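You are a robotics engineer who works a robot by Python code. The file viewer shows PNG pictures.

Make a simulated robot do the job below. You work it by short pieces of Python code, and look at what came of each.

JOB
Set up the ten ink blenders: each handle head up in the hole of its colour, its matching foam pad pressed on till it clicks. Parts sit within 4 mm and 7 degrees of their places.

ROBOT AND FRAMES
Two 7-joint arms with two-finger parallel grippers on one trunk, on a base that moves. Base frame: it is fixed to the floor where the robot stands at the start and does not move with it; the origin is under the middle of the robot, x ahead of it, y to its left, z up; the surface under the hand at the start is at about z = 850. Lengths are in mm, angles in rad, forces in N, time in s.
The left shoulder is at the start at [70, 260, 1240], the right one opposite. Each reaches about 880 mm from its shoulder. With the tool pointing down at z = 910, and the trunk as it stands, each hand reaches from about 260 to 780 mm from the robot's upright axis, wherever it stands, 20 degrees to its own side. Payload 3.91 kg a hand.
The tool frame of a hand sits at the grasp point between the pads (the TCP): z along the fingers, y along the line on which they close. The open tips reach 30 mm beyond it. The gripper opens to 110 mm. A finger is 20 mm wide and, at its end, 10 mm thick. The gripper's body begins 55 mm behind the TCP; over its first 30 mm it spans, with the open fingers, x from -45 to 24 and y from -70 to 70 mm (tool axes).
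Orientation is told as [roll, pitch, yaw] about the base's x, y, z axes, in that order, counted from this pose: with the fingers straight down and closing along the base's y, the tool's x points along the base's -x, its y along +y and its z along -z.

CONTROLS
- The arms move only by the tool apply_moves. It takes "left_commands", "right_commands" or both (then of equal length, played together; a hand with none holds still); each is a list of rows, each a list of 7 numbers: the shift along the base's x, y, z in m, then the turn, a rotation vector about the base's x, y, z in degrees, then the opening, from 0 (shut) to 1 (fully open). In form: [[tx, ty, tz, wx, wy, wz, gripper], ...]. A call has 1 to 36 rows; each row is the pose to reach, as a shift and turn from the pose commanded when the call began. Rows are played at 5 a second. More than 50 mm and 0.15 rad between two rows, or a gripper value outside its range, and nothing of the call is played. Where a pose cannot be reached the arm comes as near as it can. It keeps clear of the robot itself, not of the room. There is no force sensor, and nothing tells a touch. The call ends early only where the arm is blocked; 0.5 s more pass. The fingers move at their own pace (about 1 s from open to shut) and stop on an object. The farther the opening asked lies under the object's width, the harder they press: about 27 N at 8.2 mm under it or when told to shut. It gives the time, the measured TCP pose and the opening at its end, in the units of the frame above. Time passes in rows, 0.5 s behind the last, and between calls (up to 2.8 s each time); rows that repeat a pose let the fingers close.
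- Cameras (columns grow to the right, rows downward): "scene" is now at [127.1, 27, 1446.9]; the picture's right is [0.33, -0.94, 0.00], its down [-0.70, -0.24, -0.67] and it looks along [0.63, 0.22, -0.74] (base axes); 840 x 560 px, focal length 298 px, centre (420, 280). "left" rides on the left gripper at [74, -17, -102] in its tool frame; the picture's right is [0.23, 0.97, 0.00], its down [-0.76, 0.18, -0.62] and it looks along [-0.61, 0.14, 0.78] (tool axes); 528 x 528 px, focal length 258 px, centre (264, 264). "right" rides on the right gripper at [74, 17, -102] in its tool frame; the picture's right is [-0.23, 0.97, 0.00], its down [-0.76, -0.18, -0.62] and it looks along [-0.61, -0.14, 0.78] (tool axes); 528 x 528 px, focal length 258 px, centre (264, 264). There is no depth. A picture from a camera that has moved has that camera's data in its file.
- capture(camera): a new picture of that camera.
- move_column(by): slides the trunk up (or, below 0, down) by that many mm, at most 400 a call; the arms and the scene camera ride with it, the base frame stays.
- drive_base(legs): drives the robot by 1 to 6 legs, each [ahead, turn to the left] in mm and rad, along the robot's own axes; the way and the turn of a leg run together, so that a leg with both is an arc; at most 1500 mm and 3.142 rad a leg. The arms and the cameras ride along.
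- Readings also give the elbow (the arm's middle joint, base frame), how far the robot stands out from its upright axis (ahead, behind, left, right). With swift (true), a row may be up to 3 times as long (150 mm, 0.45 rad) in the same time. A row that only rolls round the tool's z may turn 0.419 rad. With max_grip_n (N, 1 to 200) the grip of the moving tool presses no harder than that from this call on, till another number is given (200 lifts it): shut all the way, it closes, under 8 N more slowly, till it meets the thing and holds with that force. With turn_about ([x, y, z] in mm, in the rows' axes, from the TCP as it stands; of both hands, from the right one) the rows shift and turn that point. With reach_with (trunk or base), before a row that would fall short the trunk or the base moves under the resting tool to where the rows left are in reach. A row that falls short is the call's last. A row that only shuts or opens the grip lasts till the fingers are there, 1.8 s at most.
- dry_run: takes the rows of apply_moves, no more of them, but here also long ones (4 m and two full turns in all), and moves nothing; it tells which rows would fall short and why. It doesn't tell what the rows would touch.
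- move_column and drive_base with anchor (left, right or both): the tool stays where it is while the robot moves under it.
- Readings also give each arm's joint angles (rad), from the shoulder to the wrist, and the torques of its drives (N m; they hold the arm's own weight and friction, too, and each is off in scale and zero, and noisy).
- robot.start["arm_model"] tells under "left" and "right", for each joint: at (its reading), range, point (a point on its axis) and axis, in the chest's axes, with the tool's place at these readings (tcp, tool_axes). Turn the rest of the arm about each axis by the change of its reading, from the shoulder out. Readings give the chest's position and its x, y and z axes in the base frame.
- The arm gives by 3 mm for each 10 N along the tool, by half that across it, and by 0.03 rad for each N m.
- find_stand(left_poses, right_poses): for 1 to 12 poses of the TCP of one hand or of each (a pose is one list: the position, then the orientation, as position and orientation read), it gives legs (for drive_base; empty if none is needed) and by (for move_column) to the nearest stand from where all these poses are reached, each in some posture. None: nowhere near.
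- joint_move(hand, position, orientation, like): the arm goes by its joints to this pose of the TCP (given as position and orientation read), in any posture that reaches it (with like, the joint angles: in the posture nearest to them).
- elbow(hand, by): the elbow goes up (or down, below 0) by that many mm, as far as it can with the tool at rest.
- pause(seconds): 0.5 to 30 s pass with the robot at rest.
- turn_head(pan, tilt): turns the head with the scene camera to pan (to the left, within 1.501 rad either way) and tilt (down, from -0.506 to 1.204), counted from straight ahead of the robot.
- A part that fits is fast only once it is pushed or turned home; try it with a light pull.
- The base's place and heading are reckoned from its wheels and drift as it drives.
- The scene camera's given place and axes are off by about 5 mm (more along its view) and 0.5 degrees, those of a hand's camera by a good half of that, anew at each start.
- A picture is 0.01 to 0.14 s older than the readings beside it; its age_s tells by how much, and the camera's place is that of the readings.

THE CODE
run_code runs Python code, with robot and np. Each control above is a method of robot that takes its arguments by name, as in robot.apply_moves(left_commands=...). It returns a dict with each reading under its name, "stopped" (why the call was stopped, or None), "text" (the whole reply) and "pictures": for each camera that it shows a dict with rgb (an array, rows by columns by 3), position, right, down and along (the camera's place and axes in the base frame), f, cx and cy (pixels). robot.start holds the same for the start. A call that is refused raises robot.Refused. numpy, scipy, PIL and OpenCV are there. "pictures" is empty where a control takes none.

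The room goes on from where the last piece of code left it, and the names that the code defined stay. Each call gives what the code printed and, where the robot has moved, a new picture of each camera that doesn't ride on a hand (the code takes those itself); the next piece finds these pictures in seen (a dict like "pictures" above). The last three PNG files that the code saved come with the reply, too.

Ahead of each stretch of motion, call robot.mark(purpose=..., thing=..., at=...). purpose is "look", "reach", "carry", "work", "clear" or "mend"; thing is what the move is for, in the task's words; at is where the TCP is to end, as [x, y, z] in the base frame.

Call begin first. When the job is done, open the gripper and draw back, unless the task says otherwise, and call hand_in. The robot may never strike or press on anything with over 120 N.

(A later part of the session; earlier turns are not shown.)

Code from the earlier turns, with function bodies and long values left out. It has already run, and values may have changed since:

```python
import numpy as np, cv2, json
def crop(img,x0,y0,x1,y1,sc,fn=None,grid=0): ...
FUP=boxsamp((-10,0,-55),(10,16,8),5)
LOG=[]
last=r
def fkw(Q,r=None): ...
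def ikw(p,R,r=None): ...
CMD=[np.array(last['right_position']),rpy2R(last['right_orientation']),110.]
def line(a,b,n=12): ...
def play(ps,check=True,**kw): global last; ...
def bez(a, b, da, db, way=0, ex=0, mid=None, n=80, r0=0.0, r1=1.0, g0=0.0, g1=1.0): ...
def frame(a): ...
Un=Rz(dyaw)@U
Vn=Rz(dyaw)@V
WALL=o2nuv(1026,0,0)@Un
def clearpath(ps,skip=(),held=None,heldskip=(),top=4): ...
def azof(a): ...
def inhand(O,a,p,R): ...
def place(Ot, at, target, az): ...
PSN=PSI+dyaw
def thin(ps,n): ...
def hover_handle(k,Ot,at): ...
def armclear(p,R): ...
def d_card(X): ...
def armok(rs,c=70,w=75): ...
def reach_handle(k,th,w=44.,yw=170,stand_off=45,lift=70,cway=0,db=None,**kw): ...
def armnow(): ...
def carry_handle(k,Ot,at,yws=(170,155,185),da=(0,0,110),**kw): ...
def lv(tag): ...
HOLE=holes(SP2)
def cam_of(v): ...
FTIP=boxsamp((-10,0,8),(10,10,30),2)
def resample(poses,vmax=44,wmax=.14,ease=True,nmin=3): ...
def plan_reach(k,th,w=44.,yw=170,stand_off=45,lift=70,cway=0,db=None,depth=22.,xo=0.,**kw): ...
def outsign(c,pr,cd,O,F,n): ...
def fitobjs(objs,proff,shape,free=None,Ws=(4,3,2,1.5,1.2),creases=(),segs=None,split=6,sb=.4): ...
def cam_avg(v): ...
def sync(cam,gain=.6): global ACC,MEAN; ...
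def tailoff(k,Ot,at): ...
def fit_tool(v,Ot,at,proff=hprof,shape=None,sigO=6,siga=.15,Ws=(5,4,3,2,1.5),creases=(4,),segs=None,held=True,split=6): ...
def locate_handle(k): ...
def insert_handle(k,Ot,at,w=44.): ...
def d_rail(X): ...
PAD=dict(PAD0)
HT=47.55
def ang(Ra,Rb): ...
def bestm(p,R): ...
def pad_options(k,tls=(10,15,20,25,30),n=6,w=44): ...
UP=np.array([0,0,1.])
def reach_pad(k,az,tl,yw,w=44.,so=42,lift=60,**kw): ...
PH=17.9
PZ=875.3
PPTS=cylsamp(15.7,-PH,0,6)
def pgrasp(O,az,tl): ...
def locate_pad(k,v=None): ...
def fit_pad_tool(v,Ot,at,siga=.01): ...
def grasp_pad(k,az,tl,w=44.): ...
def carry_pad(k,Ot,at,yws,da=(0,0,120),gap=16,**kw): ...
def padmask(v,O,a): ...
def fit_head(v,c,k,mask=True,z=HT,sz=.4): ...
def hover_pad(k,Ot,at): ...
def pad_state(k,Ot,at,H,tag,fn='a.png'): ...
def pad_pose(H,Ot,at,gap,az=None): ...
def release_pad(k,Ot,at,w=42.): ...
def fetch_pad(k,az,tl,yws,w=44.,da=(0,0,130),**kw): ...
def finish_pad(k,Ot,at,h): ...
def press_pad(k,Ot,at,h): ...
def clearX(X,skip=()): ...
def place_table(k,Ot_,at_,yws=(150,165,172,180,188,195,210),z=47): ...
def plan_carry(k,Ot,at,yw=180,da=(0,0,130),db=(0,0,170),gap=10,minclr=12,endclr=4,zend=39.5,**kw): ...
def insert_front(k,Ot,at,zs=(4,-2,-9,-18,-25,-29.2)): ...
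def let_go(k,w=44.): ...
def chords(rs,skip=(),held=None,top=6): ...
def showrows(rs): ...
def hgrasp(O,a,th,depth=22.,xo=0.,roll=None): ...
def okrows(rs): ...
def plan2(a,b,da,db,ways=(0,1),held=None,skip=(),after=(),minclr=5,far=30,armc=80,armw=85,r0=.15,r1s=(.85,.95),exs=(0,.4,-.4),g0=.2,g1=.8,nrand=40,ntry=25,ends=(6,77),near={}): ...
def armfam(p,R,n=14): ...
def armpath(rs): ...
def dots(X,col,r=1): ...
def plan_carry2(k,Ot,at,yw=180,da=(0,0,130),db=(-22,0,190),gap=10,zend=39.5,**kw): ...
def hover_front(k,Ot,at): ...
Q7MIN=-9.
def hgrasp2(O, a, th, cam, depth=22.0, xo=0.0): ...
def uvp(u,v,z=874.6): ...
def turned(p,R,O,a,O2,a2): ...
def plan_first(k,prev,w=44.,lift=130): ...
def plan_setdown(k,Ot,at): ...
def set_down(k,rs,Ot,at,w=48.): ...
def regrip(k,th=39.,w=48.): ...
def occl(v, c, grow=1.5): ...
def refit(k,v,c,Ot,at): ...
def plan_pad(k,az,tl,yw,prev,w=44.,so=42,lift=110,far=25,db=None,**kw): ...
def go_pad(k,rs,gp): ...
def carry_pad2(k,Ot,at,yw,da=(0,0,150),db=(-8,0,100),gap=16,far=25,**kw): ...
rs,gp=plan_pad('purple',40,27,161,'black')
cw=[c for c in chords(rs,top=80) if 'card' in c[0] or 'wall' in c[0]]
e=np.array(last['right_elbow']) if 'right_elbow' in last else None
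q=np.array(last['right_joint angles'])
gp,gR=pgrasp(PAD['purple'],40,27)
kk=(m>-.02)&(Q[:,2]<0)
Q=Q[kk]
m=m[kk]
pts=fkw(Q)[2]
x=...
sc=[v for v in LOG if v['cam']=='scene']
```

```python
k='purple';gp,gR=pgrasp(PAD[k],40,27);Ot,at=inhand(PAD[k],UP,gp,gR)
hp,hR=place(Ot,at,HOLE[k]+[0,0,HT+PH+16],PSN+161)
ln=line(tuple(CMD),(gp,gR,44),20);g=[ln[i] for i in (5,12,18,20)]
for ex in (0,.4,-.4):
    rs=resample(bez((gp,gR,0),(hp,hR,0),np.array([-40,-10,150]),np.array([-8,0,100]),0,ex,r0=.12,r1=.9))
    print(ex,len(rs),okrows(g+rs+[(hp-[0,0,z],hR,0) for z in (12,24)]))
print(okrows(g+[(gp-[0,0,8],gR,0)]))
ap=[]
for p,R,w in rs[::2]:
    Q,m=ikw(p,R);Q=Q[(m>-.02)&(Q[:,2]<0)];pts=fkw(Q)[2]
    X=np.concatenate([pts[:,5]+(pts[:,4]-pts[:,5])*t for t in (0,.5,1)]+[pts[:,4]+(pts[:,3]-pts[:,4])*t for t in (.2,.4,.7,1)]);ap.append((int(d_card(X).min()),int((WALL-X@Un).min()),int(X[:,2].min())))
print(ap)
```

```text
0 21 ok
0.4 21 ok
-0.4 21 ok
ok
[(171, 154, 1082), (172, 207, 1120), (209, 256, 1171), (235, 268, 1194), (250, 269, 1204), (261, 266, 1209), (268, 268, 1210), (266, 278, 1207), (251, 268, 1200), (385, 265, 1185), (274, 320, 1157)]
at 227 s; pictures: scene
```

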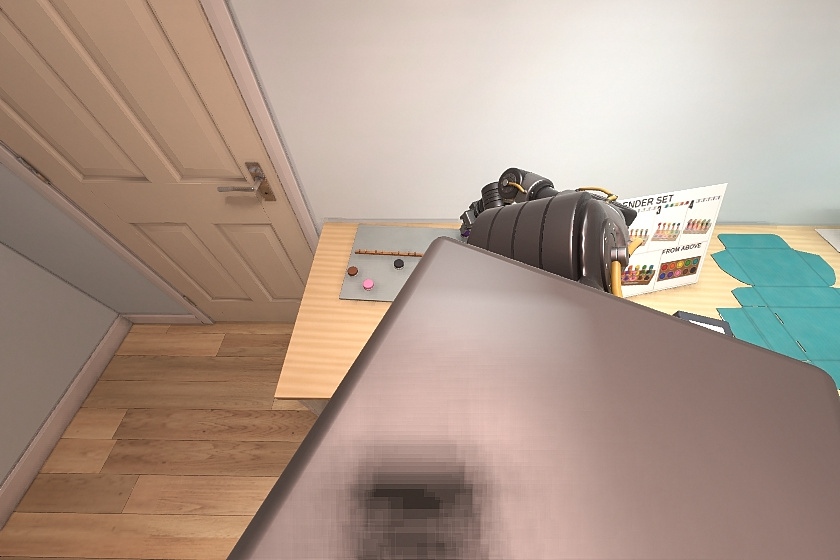

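```python
def armpath(rs):
    out=[]
    for p,R,w in rs:
        Q,m=ikw(p,R)
        if len(Q): Q=Q[(m>-.01)&(Q[:,2]<.5)&(Q[:,6]>Q7MIN)]
        if not len(Q): out.append(None);continue
        pts=fkw(Q)[2];X=np.concatenate([pts[:,5]+(pts[:,4]-pts[:,5])*t for t in (0,.5,1)]+[pts[:,4]+(pts[:,3]-pts[:,4])*t for t in (.2,.4,.7,1)])
        out.append((int(d_card(X).min()),int((WALL-X@Un).min()),int(X[:,2].min())))
    return out
Ot,at=grasp_pad('purple',40,27,44.)
carry_pad2('purple',Ot,at,161,da=(-40,-10,130))
Ot,at,h=hover_pad('purple',Ot,at)
```

```text
approach [('f-mat', 4.3, 10), ('f-Ppurple', 6.2, 8), ('b-wall', 25.6, 10), ('f-wall', 34.5, 10)]
t=228.8 rows=5 stop=None pos=[936.  210.5 891.4] err=[ 1.04  0.87 -1.13] rot=[-0.16  0.03 -0.12] w=30.8 q=[ 2.81  2.28 -2.58  1.01 -0.78 -0.43  1.04] chest=1416.8
planned [-1.63  0.   19.65] by readings [-1.64  0.07 17.75]
pad in tool [-0.22 -0.04 17.48] angle 26.35 0.005 [(79, 0.12)] [0.1  0.01]
end [('f-Hpink', 12.2, 3), ('f-Hblue', 12.7, 3), ('f-Porange', 27.6, 3), ('f-Pred', 30.0, 3)]
plan2: dry runs 1 rows 21 way 0 ex 0 r1 0.85 mid None arm [ 164  155 1081] [('held-Hpurple', 31.3, 22), ('held-Porange', 31.5, 22), ('f-Hpurple', 35.3, 22), ('f-Porange', 38.8, 20), ('held-mat', 38.9, 0), ('f-Hpink', 41.1, 22)]
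chords [('held-mat', 8.5, 0), ('f-mat', 10.8, 0), ('held-Hpurple', 15.9, 62), ('f-Hpurple', 17.4, 62), ('f-Hpink', 24.9, 62), ('f-Hblue', 27.4, 62), ('b-wall', 28.6, 0), ('held-Porange', 29.0, 58), ('held-Hpink', 30.5, 62), ('held-Hblue', 30.5, 62)]
   [926. 208. 912.] 40 27 0
   [899. 207. 944.] 42 27 0
   [873. 206. 963.] 50 27 0
   [850. 206. 977.] 58 27 0
   [827. 205. 988.] 66 27 0
   [805. 205. 997.] 74 27 0
   [ 784.  206. 1005.] 82 27 0
   [ 763.  206. 1012.] 90 27 0
   [ 742.  206. 1018.] 98 27 0
   [ 721.  206. 1023.] 106 27 0
   [ 700.  206. 1027.] 114 27 0
   [ 679.  207. 1030.] 122 26 0
   [ 658.  207. 1033.] 130 26 0
   [ 638.  208. 1035.] 138 26 0
   [ 617.  208. 1036.] 146 26 0
   [ 596.  208. 1035.] 154 26 0
   [ 575.  209. 1033.] 162 26 0
   [ 553.  209. 1029.] 170 26 0
   [ 528.  210. 1017.] 177 26 0
   [514. 211. 995.] 177 26 0
   [513. 211. 987.] 177 26 0
t=233.5 rows=21 stop=None pos=[513.5 209.6 985. ] err=[ 0.25 -0.93 -1.74] rot=[-0.09  0.12  0.01] w=30.8 q=[ 1.56  1.47 -2.58  2.23 -0.5  -0.11  0.33] chest=1418.7
pad in tool [ 0.04 -0.02 16.9 ] angle 25.96 0.007 [(102, 0.09)] [ 0.06 -0.08]
rings [-0.17 -0.2  -0.16] [-0.03  0.04 -0.07] 153 0.1
sync: off cmd [-1.18 -0.9  -1.53] dev from mean [-0.89 -0.67 -0.78] [-0.11  0.1   0.06]
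purple head [ 0.57 -0.02 47.51] [-0.78 -0.03] [(171, 0.14)] [-0.01 -0.15]
mat pad bottom - head [-1.8  -0.96 14.53] tilt [0.1  0.11]
hover pad bottom - head [-1.44 -0.98 14.93] tilt [0.48 0.02]
at 234 s; pictures: scene, b.png, a.png
```

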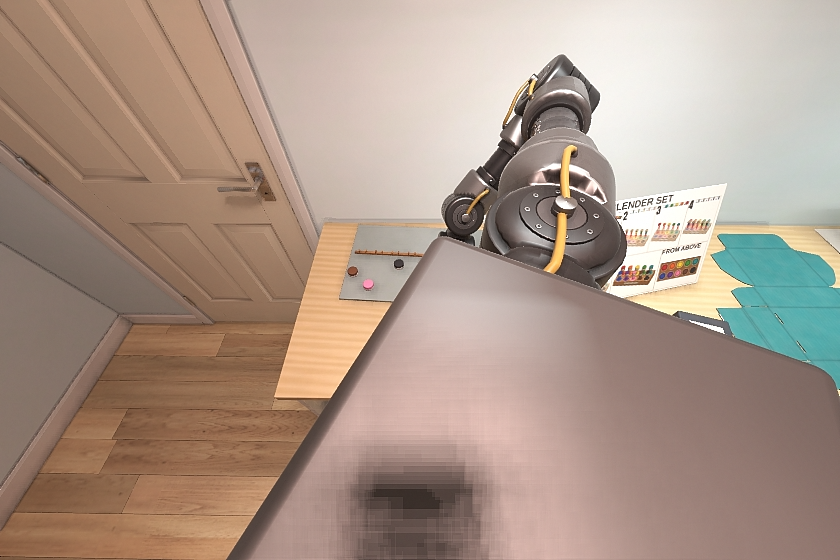

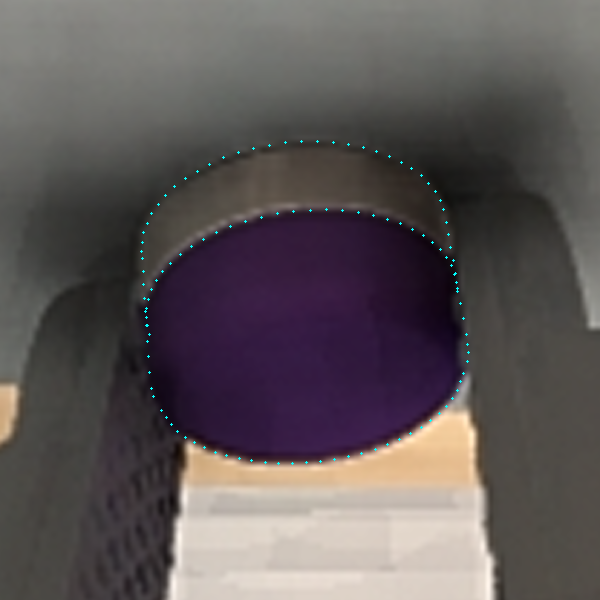

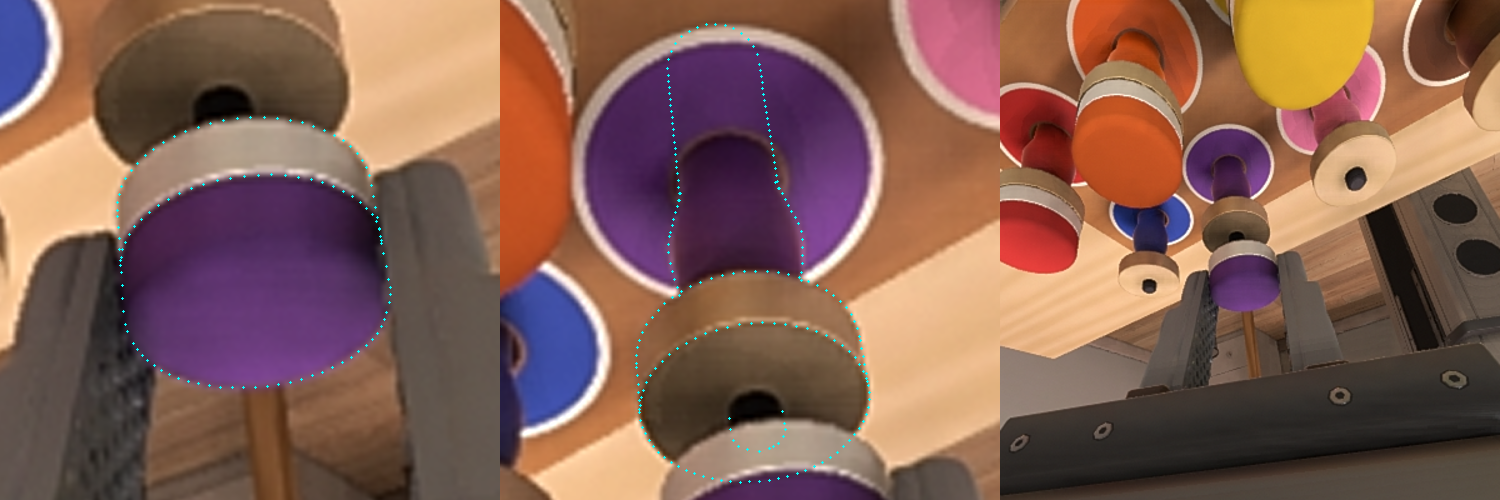

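```python
Ot,at,ok=finish_pad('purple',Ot,at,h)
```

```text
t=235.1 rows=7 stop=None pos=[512.7 210.7 969.4] err=[-0.82  0.13  5.83] rot=[ 0.15  0.13 -0.08] w=30.8 q=[ 1.37  1.46 -2.41  2.2  -0.48 -0.12  0.3 ] chest=1416.7
pad in tool [-0.5  -0.08 17.4 ] angle 26.21 0.01 [(100, 0.12)] [-0.02 -0.07]
rings [ 0.21  0.94 -0.41] [ 0.05  0.05 -0.02] 139 0.17
tcp-cmd [-1.72  0.11  6.58] pad bottom over the seated head [-2.23  0.37 -0.41] tilt [ 0.05 -0.4 ] torques [5.73, 1.26, -0.02, -1.54, -0.15, -1.33, 0.07]
t=236.1 rows=3 stop=None pos=[513.8 210.1 975.7] err=[ 0.28 -0.47 -0.37] rot=[ 0.13 -0.1  -0.2 ] w=30.8 q=[ 1.21  1.49 -2.21  2.21 -0.54 -0.12  0.31] chest=1419.2
pad in tool [-0.18 -0.08 17.06] angle 25.09 0.012 [(102, 0.13)] [ 0.02 -0.09]
rings [0.23 0.92 0.1 ] [ 0.09  0.06 -0.02] 144 0.16
tcp-cmd [-0.06  0.47  0.75] pad bottom over the seated head [-0.31  0.69  6.39] tilt [ 0.88 -0.46] torques [6.79, 5.28, 1.3, 2.12, 0.33, 0.19, 0.07]
purple head [-0.    0.67 53.7 ] [-0.18  0.11] [(102, 0.09)] [ 0.09 -0.22]
lifted 6.4 gap to head 0.23 joint looks the same 0.903
holds True
t=237.3 rows=3 stop=None pos=[512.  210.8 969.5] err=[-0.69  0.26 -0.06] rot=[0.01 0.18 0.06] w=42.1 q=[ 1.19  1.46 -2.22  2.2  -0.51 -0.15  0.32] chest=1419.2
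rings [ 0.38 -0.01  1.13] [ 0.07 -0.   -0.04] 143 0.17
purple pad top rests at [ 1.7  -0.25  0.53] [ 0.72 -0.15] [(181, 0.17)]
sync: off cmd [-0.54  0.36  0.28] dev from mean [-0.95 -0.04 -0.17] [0.08 0.11 0.12]
at 237 s; pictures: scene, a.png, b.png
```

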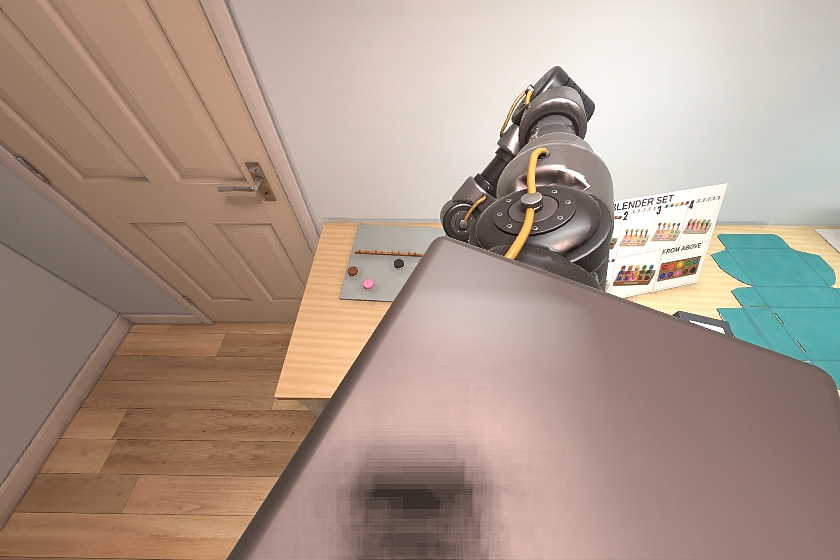

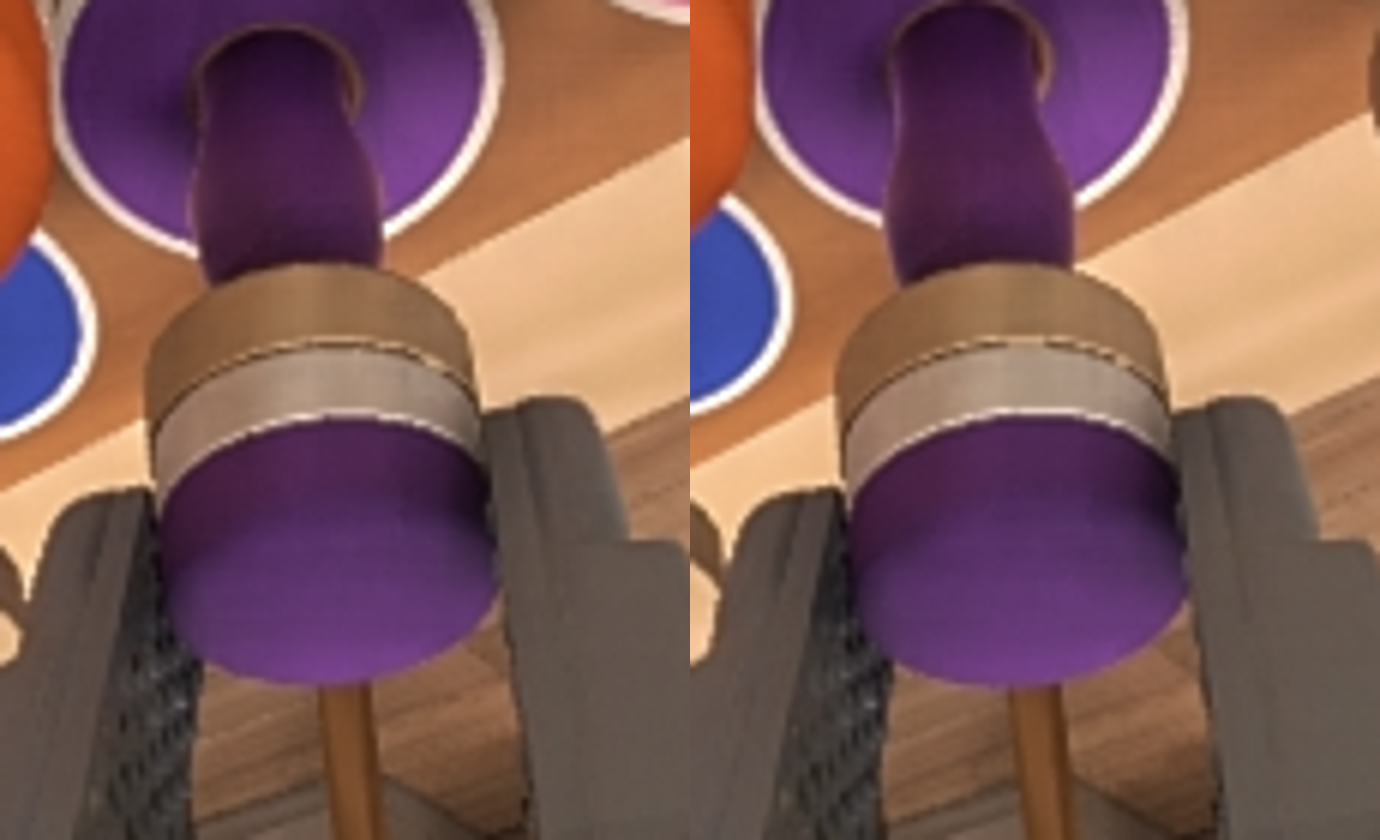

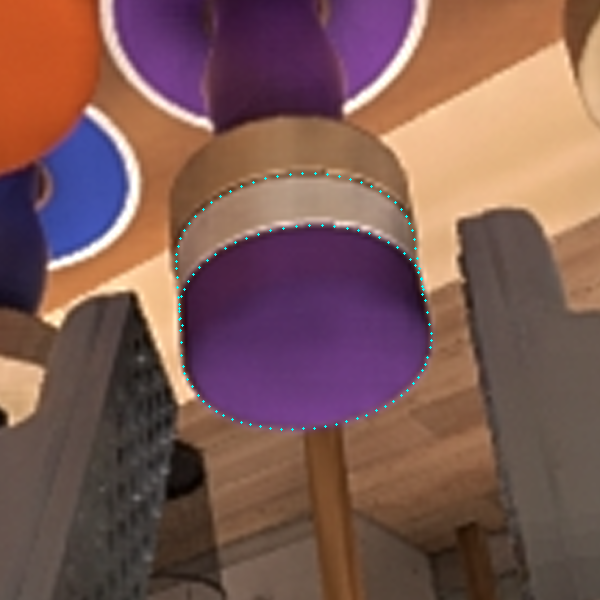

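```python
rs,gp=plan_pad('blue',177,27,161,'purple',lift=85,db=(10,5,75))
```

```text
at pad [('f-mat', 3.8, 0), ('f-stand', 55.9, 0), ('b-Pblack', 57.7, 0), ('f-Pblack', 59.6, 0)] 0.76
plan2: dry runs 1 rows 9 way 0 ex 0 r1 0.85 mid None arm [ 245  166 1098] [('f-Ppurple', 9.0, 0), ('f-Hpurple', 26.0, 0), ('f-Hpink', 28.1, 0), ('f-Hblue', 31.6, 0), ('f-Porange', 32.5, 0), ('f-Pred', 34.5, 1)]
[('f-Ppurple', 4.1, 1), ('f-Hpurple', 9.4, 0), ('f-Hpink', 14.5, 0), ('f-Hblue', 16.3, 0), ('f-Pblue', 28.7, 26), ('f-Porange', 29.2, 0), ('f-Pred', 30.2, 0), ('f-Horange', 36.8, 0), ('f-Hred', 39.4, 0), ('f-mat', 41.2, 26)]
   [517. 212. 989.] 177 25 42
   [ 538.  224. 1020.] 177 25 42
   [ 569.  245. 1030.] 177 26 42
   [ 601.  269. 1025.] 177 26 43
   [ 631.  291. 1011.] 177 26 43
   [657. 312. 990.] 177 27 44
   [677. 328. 960.] 177 27 44
   [682. 332. 937.] 177 27 44
   [681. 332. 929.] 177 27 44
at 237 s; pictures: scene
```

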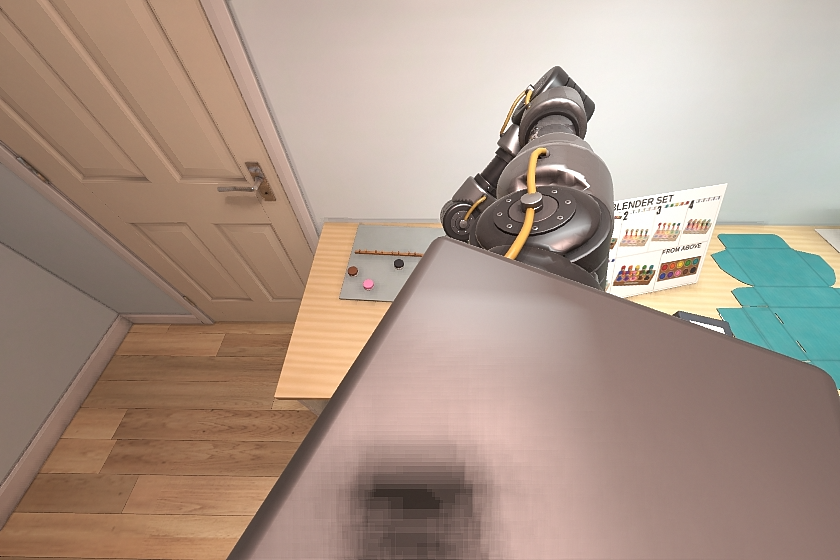

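```python
go_pad('blue',rs,gp)
Ot,at=grasp_pad('blue',177,27,44.)
carry_pad2('blue',Ot,at,161,da=(5,0,170),db=(-8,0,95))
Ot,at,h=hover_pad('blue',Ot,at)
```

```text
t=239.5 rows=9 stop=None pos=[681.7 333.3 930.2] err=[0.3  0.89 0.71] rot=[0.16 0.15 0.14] w=42.9 q=[ 1.17  1.25 -2.01  1.4  -0.71  0.47  0.06] chest=1419.0
blue [651.75 333.97 875.41] moved [-0.25  0.02  0.11] [(156, 0.09)] [0.09 0.01]
sync: off cmd [1.11 0.6  1.13] dev from mean [0.48 0.51 0.9 ] [0.12 0.19 0.1 ]
approach [('f-mat', 3.9, 10), ('f-Pblue', 6.1, 8), ('f-stand', 55.7, 10), ('b-Pblack', 57.9, 10)]
t=241.3 rows=5 stop=None pos=[661.9 334.2 891.2] err=[-0.21  0.77 -0.98] rot=[-0.26 -0.11  0.  ] w=30.7 q=[ 1.05  1.18 -2.    1.36 -0.61  0.45  0.1 ] chest=1419.0
planned [-1.63 -0.   19.65] by readings [-1.9  -0.08 18.65]
pad in tool [-3.32 -0.08 17.43] angle 26.48 0.004 [(73, 0.12)] [ 0.07 -0.08]
end [('f-Ppurple', 3.3, 3), ('f-Hpurple', 10.4, 3), ('f-Pred', 24.5, 3), ('f-Hred', 32.5, 3)]
Traceback (most recent call last):
  File "code150", line 3, in <module>
    carry_pad2('blue',Ot,at,161,da=(5,0,170),db=(-8,0,95))
    ~~~~~~~~~~^^^^^^^^^^^^^^^^^^^^^^^^^^^^^^^^^^^^^^^^^^^^
  File "code143", line 16, in carry_pad2
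    if cl[0][1]<6: raise RuntimeError('tight')
                   ^^^^^^^^^^^^^^^^^^^^^^^^^^^
RuntimeError: tight
at 241 s; pictures: scene, a.png, b.png
```

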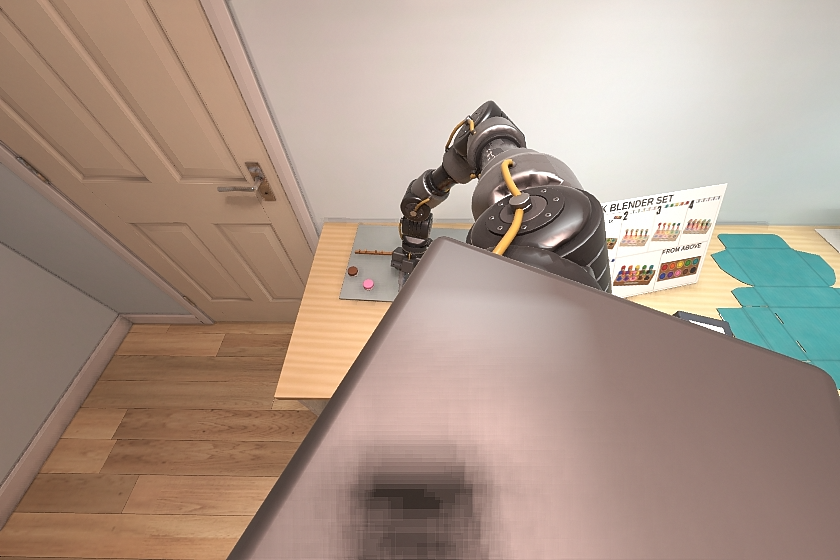

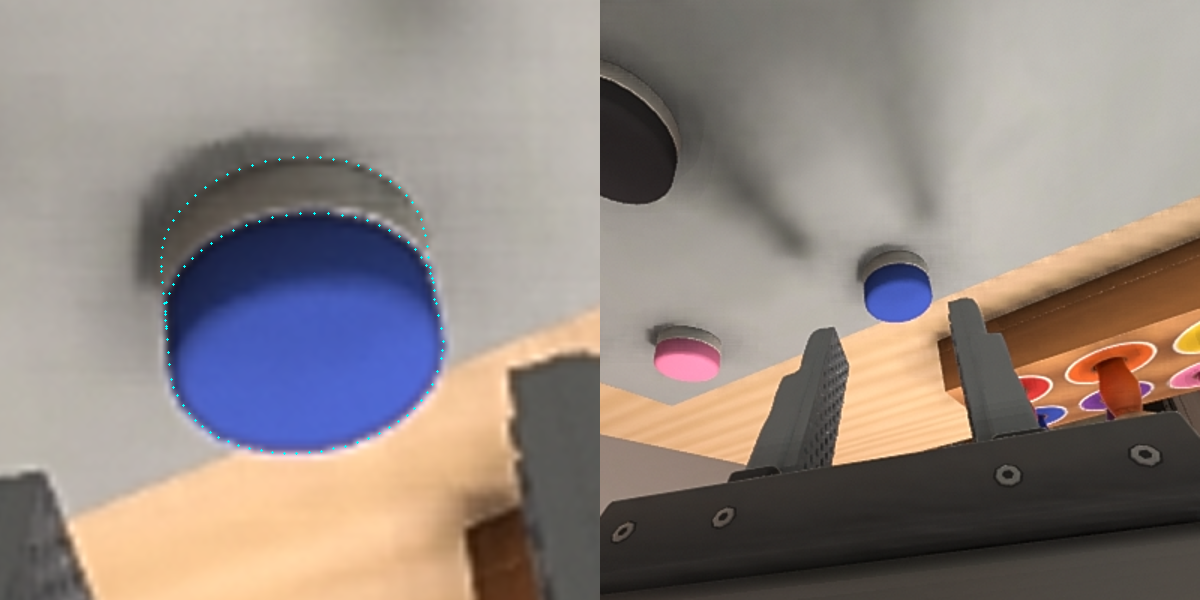

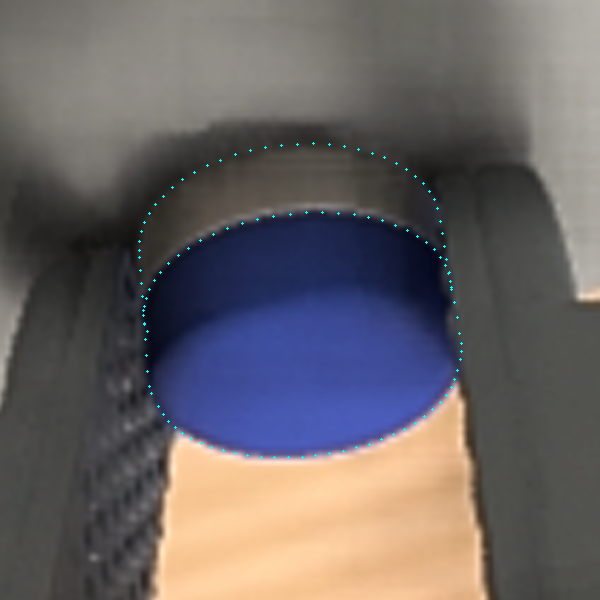

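```python
P0=dict(PAD)
def padtable(k,Ot,at,yws=(130,140,150,160,170,180,190,200,210,220),w=41):
    s=[]
    for yw in yws:
        hp,hR=place(Ot,at,HOLE[k]+[0,0,HT+PH-1],PSN+yw);cl=clearpath([(hp,hR,w),(hp,hR,31)],('H'+k,'P'+k),top=1)[0]
        s.append(f'{yw}: {bestm(hp,hR)[0]:.2f} {cl[0][2:]} {cl[1]}')
    print(k,' | '.join(s))
padtable('blue',Ot,at)
for k in ('blue','pink','brown','black'):
    gp,gR=pgrasp(np.array([0,0,PZ]),0,27);O_,a_=inhand(np.array([0,0,PZ]),UP,gp,gR)
    if k!='blue': padtable(k,O_,a_)
    PAD[k]=HOLE[k]+[0,0,HT+PH]
PAD.clear();PAD.update(P0);print(PAD.keys());print(FTIP.min(0),FTIP.max(0),FUP.min(0),FUP.max(0))
```

```text
blue 130: 0.28 Pred 9.7 | 140: 0.32 Ppurple 7.1 | 150: 0.35 Ppurple 3.4 | 160: 0.37 Ppurple 2.8 | 170: 0.41 Ppurple 5.4 | 180: 0.42 Ppurple 8.9 | 190: 0.45 Ppurple 10.6 | 200: 0.46 Ppurple 9.3 | 210: 0.39 Ppurple 10.1 | 220: 0.43 Ppurple 13.0
pink 130: 0.06 Pyellow 11.2 | 140: 0.30 Ppurple 12.8 | 150: 0.31 Ppurple 10.0 | 160: 0.14 Ppurple 9.2 | 170: 0.24 Ppurple 10.6 | 180: 0.35 Ppurple 10.5 | 190: 0.35 Ppurple 6.8 | 200: 0.34 Ppurple 4.8 | 210: 0.34 Ppurple 5.2 | 220: 0.26 Ppurple 8.1
brown 130: 0.25 Pgreen 11.2 | 140: 0.34 Ppink 12.8 | 150: 0.35 Ppink 10.0 | 160: 0.35 Ppink 9.2 | 170: 0.36 Ppink 10.6 | 180: 0.35 Ppink 10.5 | 190: 0.21 Ppink 6.8 | 200: 0.34 Ppink 4.8 | 210: 0.32 Ppink 5.2 | 220: 0.29 Ppink 8.1
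black 130: 0.31 Pteal 11.2 | 140: 0.42 Pbrown 12.8 | 150: 0.42 Pbrown 10.0 | 160: 0.41 Pbrown 9.2 | 170: 0.40 Pbrown 10.6 | 180: 0.39 Pbrown 10.5 | 190: 0.37 Pbrown 6.8 | 200: 0.33 Pbrown 4.8 | 210: 0.04 Pbrown 5.2 | 220: 0.16 Pbrown 8.1
dict_keys(['pink', 'brown', 'black', 'teal', 'green', 'yellow', 'orange', 'red', 'purple'])
[-10.   0.   8.] [10. 10. 30.] [-10.   0. -55.] [10. 16.  8.]
at 241 s; pictures: none, as the robot has not moved
```

```python
carry_pad2('blue',Ot,at,212,da=(5,0,160),db=(-8,8,90))
Ot,at,h=hover_pad('blue',Ot,at)
```

```text
end [('f-Ppurple', 10.2, 2), ('f-Hpurple', 13.9, 3), ('f-Pred', 19.9, 3), ('f-Hred', 27.6, 3)]
plan2: dry runs 1 rows 10 way 0 ex 0.4 r1 0.9 mid None arm [ 292  182 1083] [('held-Hblue', 30.4, 22), ('f-Ppurple', 30.9, 22), ('f-Hblue', 32.7, 22), ('held-Ppurple', 33.1, 22), ('held-Pred', 33.2, 22), ('f-Pred', 33.4, 22)]
chords [('held-mat', 10.4, 0), ('f-mat', 11.2, 0), ('held-Hblue', 15.9, 29), ('f-Ppurple', 16.3, 29), ('f-Hblue', 16.9, 29), ('held-Ppurple', 26.6, 29), ('f-Pred', 27.4, 29), ('f-Hpurple', 29.1, 29), ('held-Pred', 30.5, 29), ('held-Hpurple', 30.7, 29)]
   [662. 333. 914.] 177 27 0
   [653. 330. 957.] 179 27 0
   [634. 324. 991.] -174 27 0
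   [ 613.  318. 1013.] -166 27 0
   [ 590.  311. 1028.] -157 27 0
   [ 565.  303. 1036.] -149 27 0
   [ 536.  293. 1037.] -141 27 0
   [ 505.  281. 1018.] -134 26 0
   [497. 275. 994.] -132 26 0
   [497. 275. 985.] -132 26 0
t=243.7 rows=10 stop=None pos=[497.5 273.  985.3] err=[ 0.59 -1.54  0.  ] rot=[ 0.12 -0.06 -0.28] w=30.7 q=[ 1.29  1.11 -2.01  2.1  -1.06  0.02 -0.09] chest=1415.3
pad in tool [-3.16 -0.01 16.95] angle 25.99 0.003 [(96, 0.1)] [ 0.09 -0.14]
rings [-0.57 -0.64  1.16] [-0.01 -0.01  0.08] 166 0.12
sync: off cmd [-0.5  -0.4  -0.26] dev from mean [-0.19 -0.08  0.24] [ 0.15  0.05 -0.3 ]
blue head [ 0.42  0.82 47.55] [-0.75 -0.17] [(177, 0.12)] [ 0.02 -0.01]
mat pad bottom - head [-0.99 -1.1  15.72] tilt [ 0.05 -0.15]
hover pad bottom - head [-0.79 -1.01 16.08] tilt [0.34 0.26]
at 244 s; pictures: scene, a.png
```

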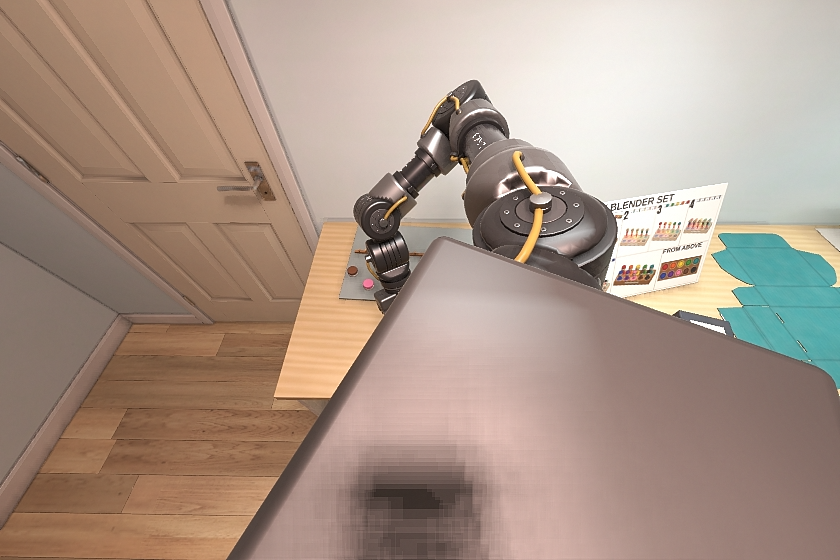

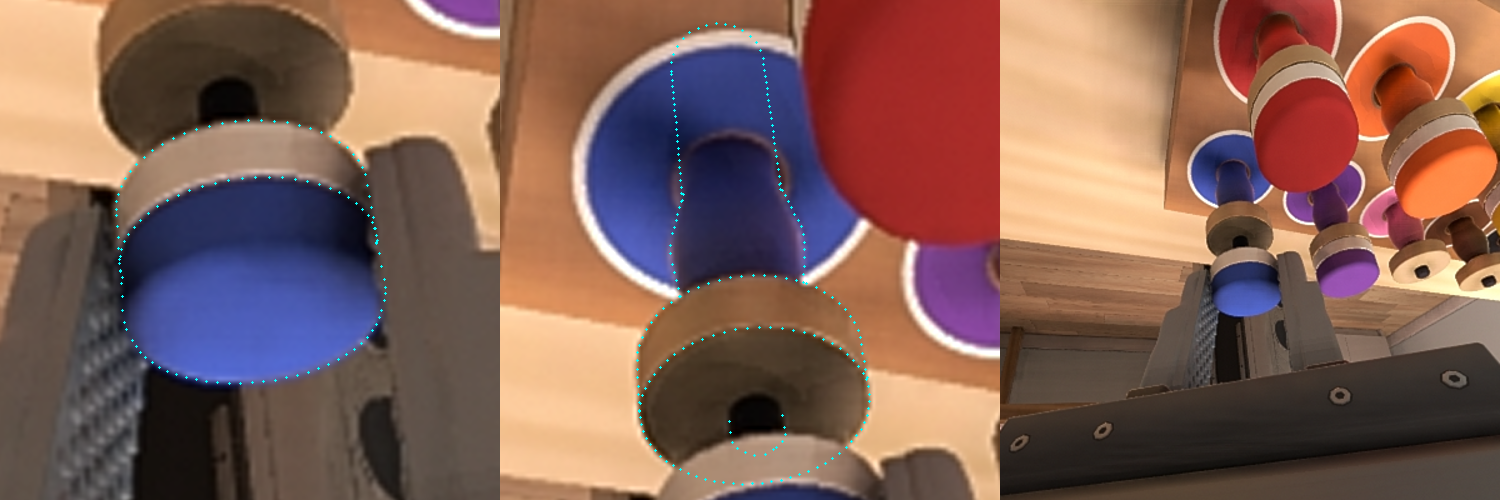

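```python
Ot,at,ok=finish_pad('blue',Ot,at,h)
if ok: rs,gp=plan_pad('pink',200,27,160,'blue',lift=75,db=(10,10,50))
```

```text
t=245.2 rows=7 stop=None pos=[496.6 276.  968.5] err=[-0.58  0.83  6.34] rot=[-0.4  -0.25 -0.  ] w=30.7 q=[ 1.25  1.08 -2.01  2.04 -1.03  0.01 -0.12] chest=1417.0
pad in tool [-3.46 -0.08 17.33] angle 25.5 0.003 [(95, 0.13)] [ 0.03 -0.22]
rings [0.48 0.23 0.27] [0.06 0.05 0.02] 153 0.18
tcp-cmd [-0.97  0.81  7.09] pad bottom over the seated head [-1.2   0.31  0.07] tilt [0.24 0.85] torques [11.16, 1.61, 2.0, -0.67, 0.7, -1.3, -0.05]
t=246.2 rows=3 stop=None pos=[496.9 274.3 975.1] err=[-0.28 -0.87  0.44] rot=[ 0.1  -0.22 -0.12] w=30.7 q=[ 1.26  1.1  -2.    2.07 -1.05  0.01 -0.11] chest=1416.3
pad in tool [-3.45 -0.09 17.31] angle 25.46 0.003 [(95, 0.12)] [ 0.03 -0.22]
rings [-0.63 -0.41 -0.35] [ 0.03 -0.1  -0.11] 151 0.16
tcp-cmd [-0.65 -0.69  0.58] pad bottom over the seated head [-0.84 -0.97  6.01] tilt [0.2 0.5] torques [13.77, 4.06, 4.1, 2.36, -0.03, 0.36, -0.07]
blue head [-0.27 -0.14 53.61] [-0.69 -0.06] [(103, 0.13)] [ 0.01 -0.2 ]
lifted 6.0 gap to head -0.05 joint looks the same 0.996
holds True
t=247.3 rows=3 stop=None pos=[496.9 273.6 967.9] err=[ 0.07 -0.76 -0.43] rot=[-0.07 -0.26 -0.02] w=42.0 q=[ 1.25  1.09 -2.    2.07 -1.03 -0.02 -0.11] chest=1416.3
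rings [ 0.01  1.7  -0.02] [0.03 0.07 0.01] 150 0.12
blue pad top rests at [1.63 1.38 0.8 ] [0.74 0.46] [(178, 0.17)]
sync: off cmd [-0.7  -0.09  0.22] dev from mean [-0.72 -0.12  0.32] [ 0.01 -0.37 -0.07]
at pad [('f-mat', 3.8, 0), ('f-Pbrown', 25.0, 0), ('b-Pbrown', 54.9, 0), ('b-Pblack', 56.9, 0)] 0.48
plan2: dry runs 1 rows 9 way 0 ex 0 r1 0.85 mid None arm [ 354  149 1092] [('f-Pblue', 9.1, 0), ('f-Ppurple', 20.2, 0), ('f-Pred', 20.4, 1), ('f-Hblue', 23.3, 0), ('f-Hred', 31.4, 0), ('f-Hpurple', 34.1, 0)]
[('f-Pblue', 5.1, 0), ('f-Hblue', 9.4, 0), ('f-Ppurple', 12.0, 0), ('f-Pred', 16.6, 3), ('f-Hpurple', 19.3, 0), ('f-Hred', 28.3, 0), ('f-Ppink', 28.7, 26), ('f-Pbrown', 30.2, 26), ('f-Porange', 30.3, 0), ('f-Horange', 37.2, 0)]
   [501. 280. 989.] -132 25 42
   [ 524.  305. 1014.] -134 25 42
   [ 553.  337. 1019.] -139 26 43
   [ 582.  369. 1013.] -145 26 43
   [ 609.  400. 1001.] -150 26 43
   [636. 429. 983.] -155 27 44
   [660. 456. 959.] -159 27 44
   [670. 467. 938.] -160 27 44
   [670. 467. 929.] -160 27 44
at 247 s; pictures: scene, a.png, b.png
```

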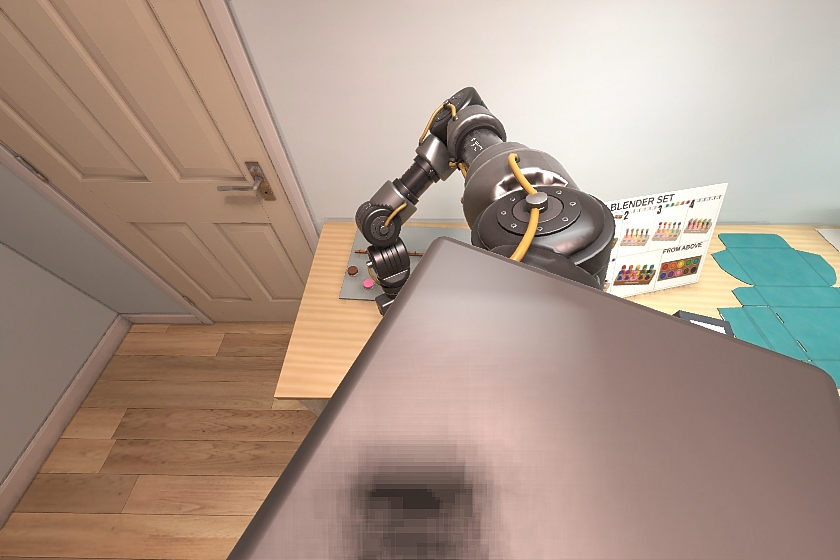

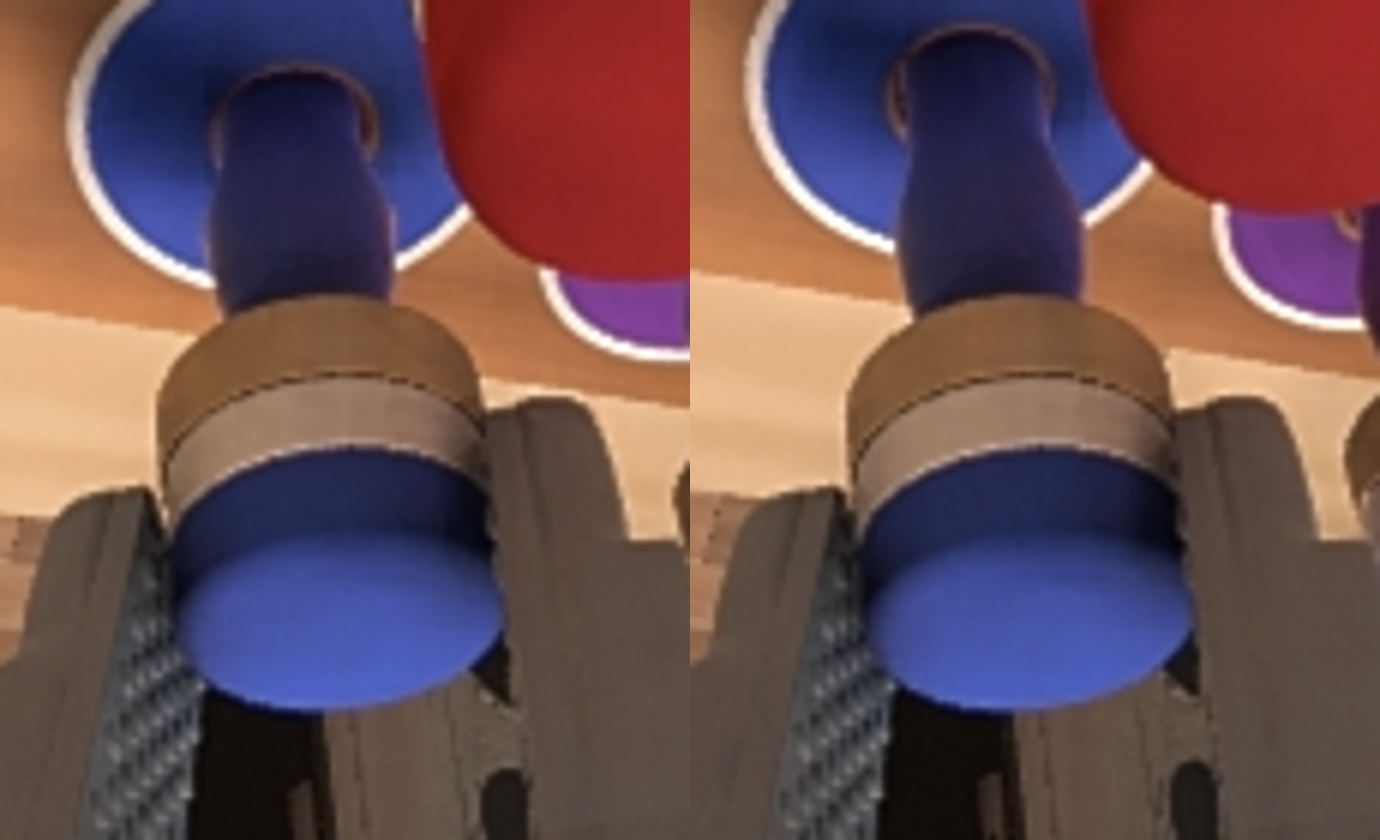

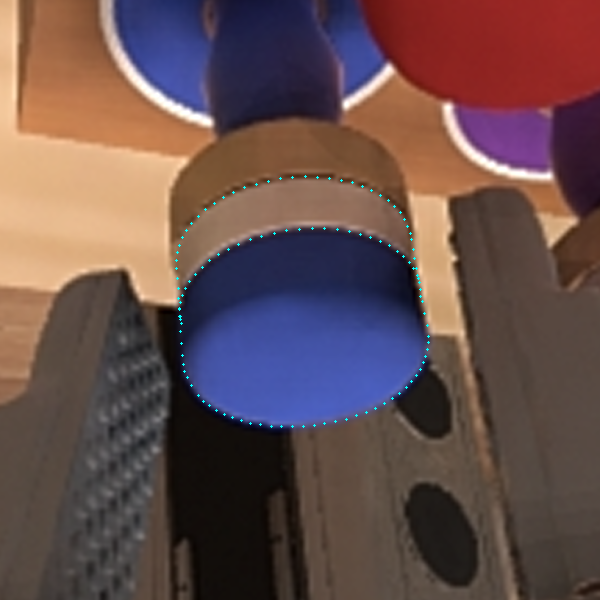

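```python
go_pad('pink',rs,gp)
Ot,at=grasp_pad('pink',200,27,44.)
padtable('pink',Ot,at,(150,155,160,165,170))
carry_pad2('pink',Ot,at,160,da=(5,-5,170),db=(0,0,110))
Ot,at,h=hover_pad('pink',Ot,at)
```

```text
t=249.6 rows=9 stop=None pos=[669.5 466.2 928.2] err=[-0.08 -0.99 -1.29] rot=[-0.18  0.04 -0.01] w=42.9 q=[ 1.24  0.73 -2.12  0.74 -1.04  0.79 -0.43] chest=1416.4
pink [640.73 456.88 876.27] moved [-1.18 -0.24  0.97] [(152, 0.17)] [0.43 0.18]
sync: off cmd [-0.39 -0.74 -0.74] dev from mean [-0.72 -0.71 -0.48] [-0.16 -0.01  0.06]
approach [('f-mat', 4.8, 10), ('f-Ppink', 6.1, 8), ('f-Pbrown', 26.1, 8), ('b-Pbrown', 55.9, 10)]
t=251.5 rows=5 stop=None pos=[651.2 461.5 891.7] err=[ 0.72  1.07 -1.34] rot=[-0.08  0.08 -0.  ] w=30.9 q=[ 1.16  0.7  -2.07  0.72 -0.98  0.75 -0.4 ] chest=1416.8
planned [-1.63  0.   19.65] by readings [-3.56  1.16 19.26]
pad in tool [-1.94 -0.04 18.25] angle 26.66 -0.004 [(74, 0.12)] [ 0.1  -0.04]
pink 150: 0.25 Ppurple 9.7 | 155: 0.10 Ppurple 9.1 | 160: 0.09 Ppurple 9.1 | 165: 0.33 Ppurple 9.7 | 170: 0.21 Hbrown 10.6
end [('f-Ppurple', 8.7, 2), ('f-Hbrown', 11.3, 3), ('f-Hpurple', 13.4, 3), ('f-Pyellow', 25.9, 3)]
plan2: dry runs 1 rows 12 way 0 ex 0 r1 0.85 mid None arm [ 261  174 1075] [('f-Ppurple', 29.9, 22), ('held-Ppurple', 30.3, 22), ('held-Hpink', 33.7, 22), ('held-Pyellow', 34.1, 22), ('f-Hpink', 36.1, 22), ('f-Pyellow', 41.8, 22)]
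chords [('held-mat', 9.7, 0), ('f-mat', 11.8, 0), ('held-Hpink', 15.9, 35), ('f-Ppurple', 16.7, 35), ('f-Hpink', 17.8, 35), ('f-Hbrown', 24.2, 35), ('held-Ppurple', 26.2, 34), ('f-Hpurple', 28.1, 35), ('held-Pyellow', 30.1, 34), ('held-Hpurple', 30.5, 35)]
   [650. 458. 914.] -160 27 0
   [646. 444. 954.] -160 27 0
   [637. 419. 987.] -162 27 0
   [ 625.  387. 1012.] -165 27 0
   [ 611.  352. 1031.] -169 27 0
   [ 596.  314. 1043.] -172 27 0
   [ 580.  275. 1049.] -176 27 0
   [ 564.  236. 1049.] -179 27 0
   [ 549.  198. 1041.] 178 27 0
   [ 535.  165. 1018.] 176 27 0
   [531. 155. 995.] 176 27 0
   [531. 155. 987.] 176 27 0
t=254.4 rows=12 stop=None pos=[529.7 156.2 987.9] err=[-1.22  1.57  1.29] rot=[ 0.13 -0.14  0.24] w=30.9 q=[ 1.09  1.65 -2.16  2.24 -0.51 -0.09  0.14] chest=1419.0
pad in tool [-2.07 -0.04 18.33] angle 26.25 -0.008 [(101, 0.12)] [ 0.05 -0.2 ]
rings [-0.04 -1.08  0.58] [0.04 0.05 0.  ] 178 0.11
sync: off cmd [-1.29  1.82  1.49] dev from mean [-1.51  1.22  1.05] [ 0.14 -0.21  0.29]
pink head [ 0.35  0.38 47.54] [-0.6   0.22] [(181, 0.15)] [-0.02 -0.18]
mat pad bottom - head [-1.52  1.47 17.47] tilt [-0.21 -0.14]
hover pad bottom - head [-1.8   1.42 17.45] tilt [0.21 0.04]
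at 254 s; pictures: scene, b.png, a.png
```

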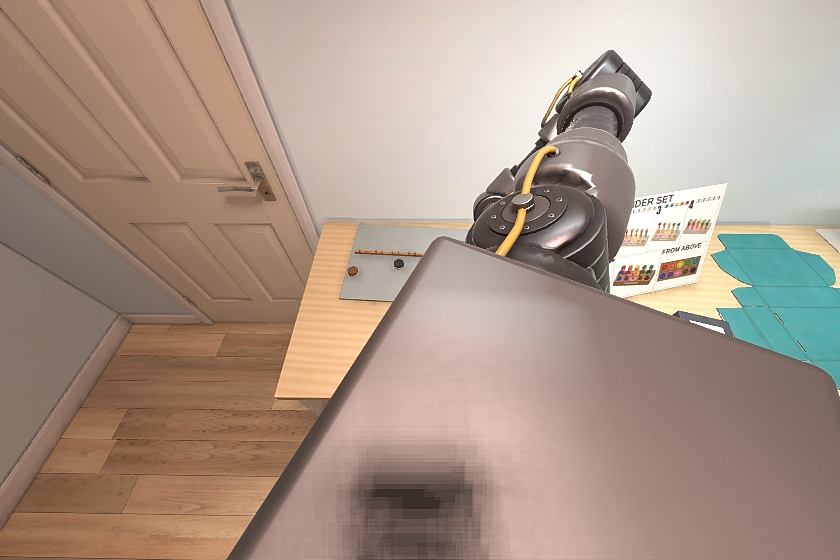

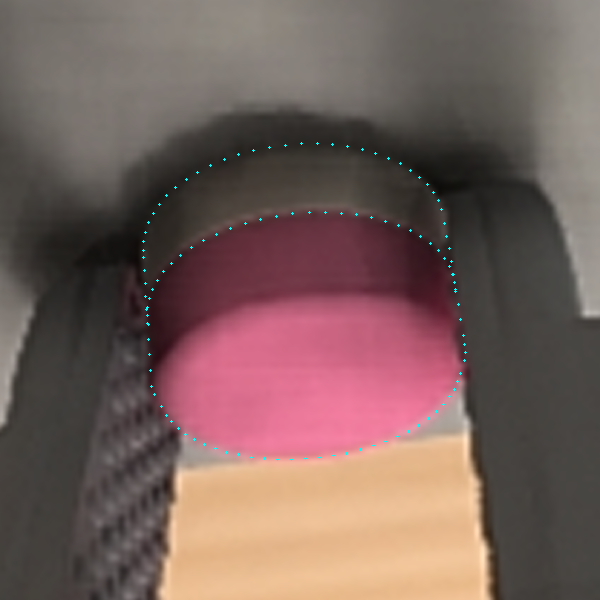

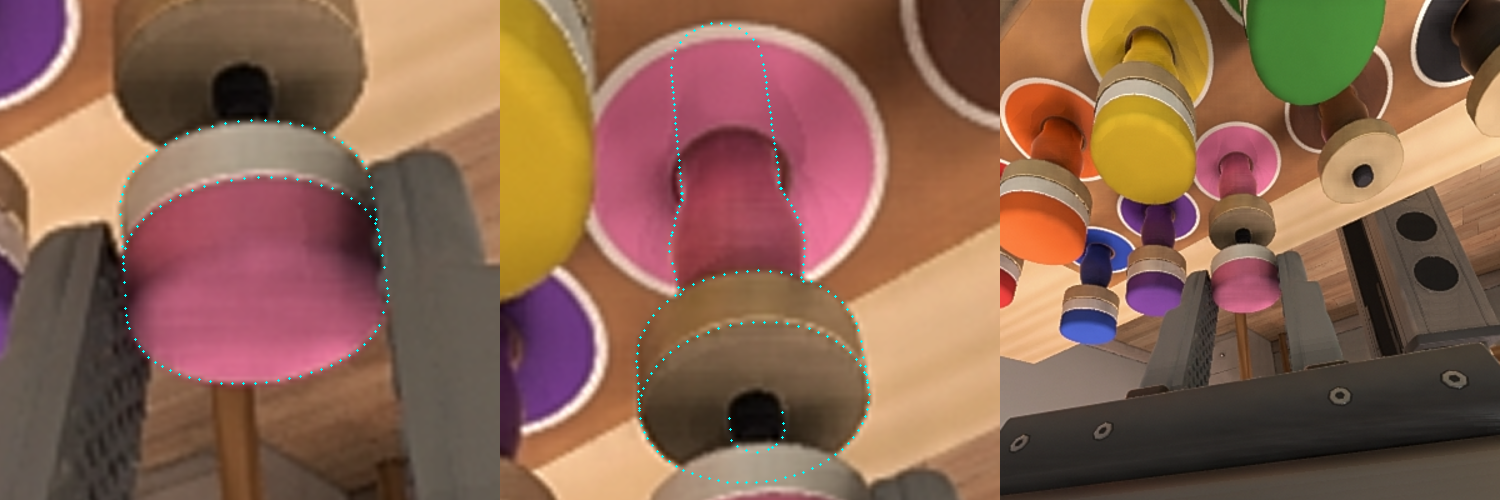

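```python
Ot,at,ok=finish_pad('pink',Ot,at,h)
for az in (115,130,145,160,176):
    gp,gR=pgrasp(PAD['brown'],az,27);m,q=bestm(gp,gR);print(az,round(m,2),q,clearpath([(gp,gR,44),(gp-42*gR[:,2],gR,44)],('Pbrown',),top=3))
```

```text
t=256.1 rows=7 stop=None pos=[531.5 156.1 971.2] err=[0.21 1.09 7.54] rot=[0.16 0.52 0.16] w=30.9 q=[ 1.05  1.6  -2.19  2.18 -0.43 -0.07  0.11] chest=1418.7
pad in tool [-2.99 -0.16 18.64] angle 26.78 -0.011 [(99, 0.14)] [-0.04 -0.14]
rings [1.26 1.28 0.34] [-0.03  0.1  -0.03] 172 0.15
tcp-cmd [-0.68  0.54  6.66] pad bottom over the seated head [-1.94  0.77 -0.1 ] tilt [0.25 0.03] torques [1.73, 6.39, -0.52, -1.9, -0.12, -1.59, 0.01]
t=257.1 rows=3 stop=None pos=[532.4 154.9 975.1] err=[ 1.11 -0.11 -1.06] rot=[-0.02  0.01  0.12] w=30.8 q=[ 1.06  1.62 -2.18  2.2  -0.46 -0.08  0.12] chest=1417.4
pad in tool [-2.81 -0.17 18.32] angle 25.97 -0.01 [(98, 0.18)] [-0.   -0.31]
rings [-0.18 -0.52  0.76] [0.11 0.01 0.01] 174 0.14
tcp-cmd [ 0.82 -0.31 -0.25] pad bottom over the seated head [-0.06 -0.15  5.58] tilt [0.49 0.1 ] torques [3.86, 7.9, 1.26, 2.2, 0.15, 0.19, -0.07]
pink head [-0.27  0.35 52.67] [-0.61  0.76] [(103, 0.17)] [ 0.03 -0.25]
lifted 5.6 gap to head 0.46 joint looks the same 0.961
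holds True
t=258.0 rows=3 stop=None pos=[533.5 155.1 967.4] err=[ 1.95  0.61 -2.02] rot=[ 0.02  0.15 -0.06] w=42.0 q=[ 1.04  1.6  -2.19  2.19 -0.43 -0.09  0.11] chest=1418.9
rings [-0.11  0.15 -0.37] [-0.06  0.04 -0.07] 181 0.15
pink pad top rests at [ 2.22 -0.81  0.66] [ 0.88 -0.09] [(180, 0.16)]
sync: off cmd [ 1.47 -0.32 -1.41] dev from mean [ 0.5   0.36 -0.69] [ 0.06  0.14 -0.01]
115 0.96 [ 0.88  1.01 -1.54  1.19 -0.5   0.1   1.08] [('f-mat', 3.8, 0), ('f-rail', 44.8, 0), ('b-Pblack', 57.0, 0)]
130 0.91 [ 0.97  0.96 -1.65  1.05 -0.55  0.31  0.84] [('f-mat', 3.8, 0), ('f-rail', 44.4, 0), ('b-Pblack', 58.2, 0)]
145 0.82 [ 1.03  0.87 -1.75  0.85 -0.65  0.52  0.56] [('f-mat', 3.8, 0), ('f-rail', 47.0, 0), ('b-Pblack', 62.3, 0)]
160 0.57 [ 1.1   0.73 -1.96  0.61 -0.69  0.77  0.32] [('f-mat', 3.8, 0), ('f-rail', 52.8, 0), ('b-rail', 64.6, 0)]
176 0.27 [ 1.09  0.56 -2.29  0.31 -0.55  1.12  0.24] [('f-mat', 3.8, 0), ('f-rail', 61.4, 0), ('b-wall', 67.1, 1)]
at 258 s; pictures: scene, a.png, b.png
```

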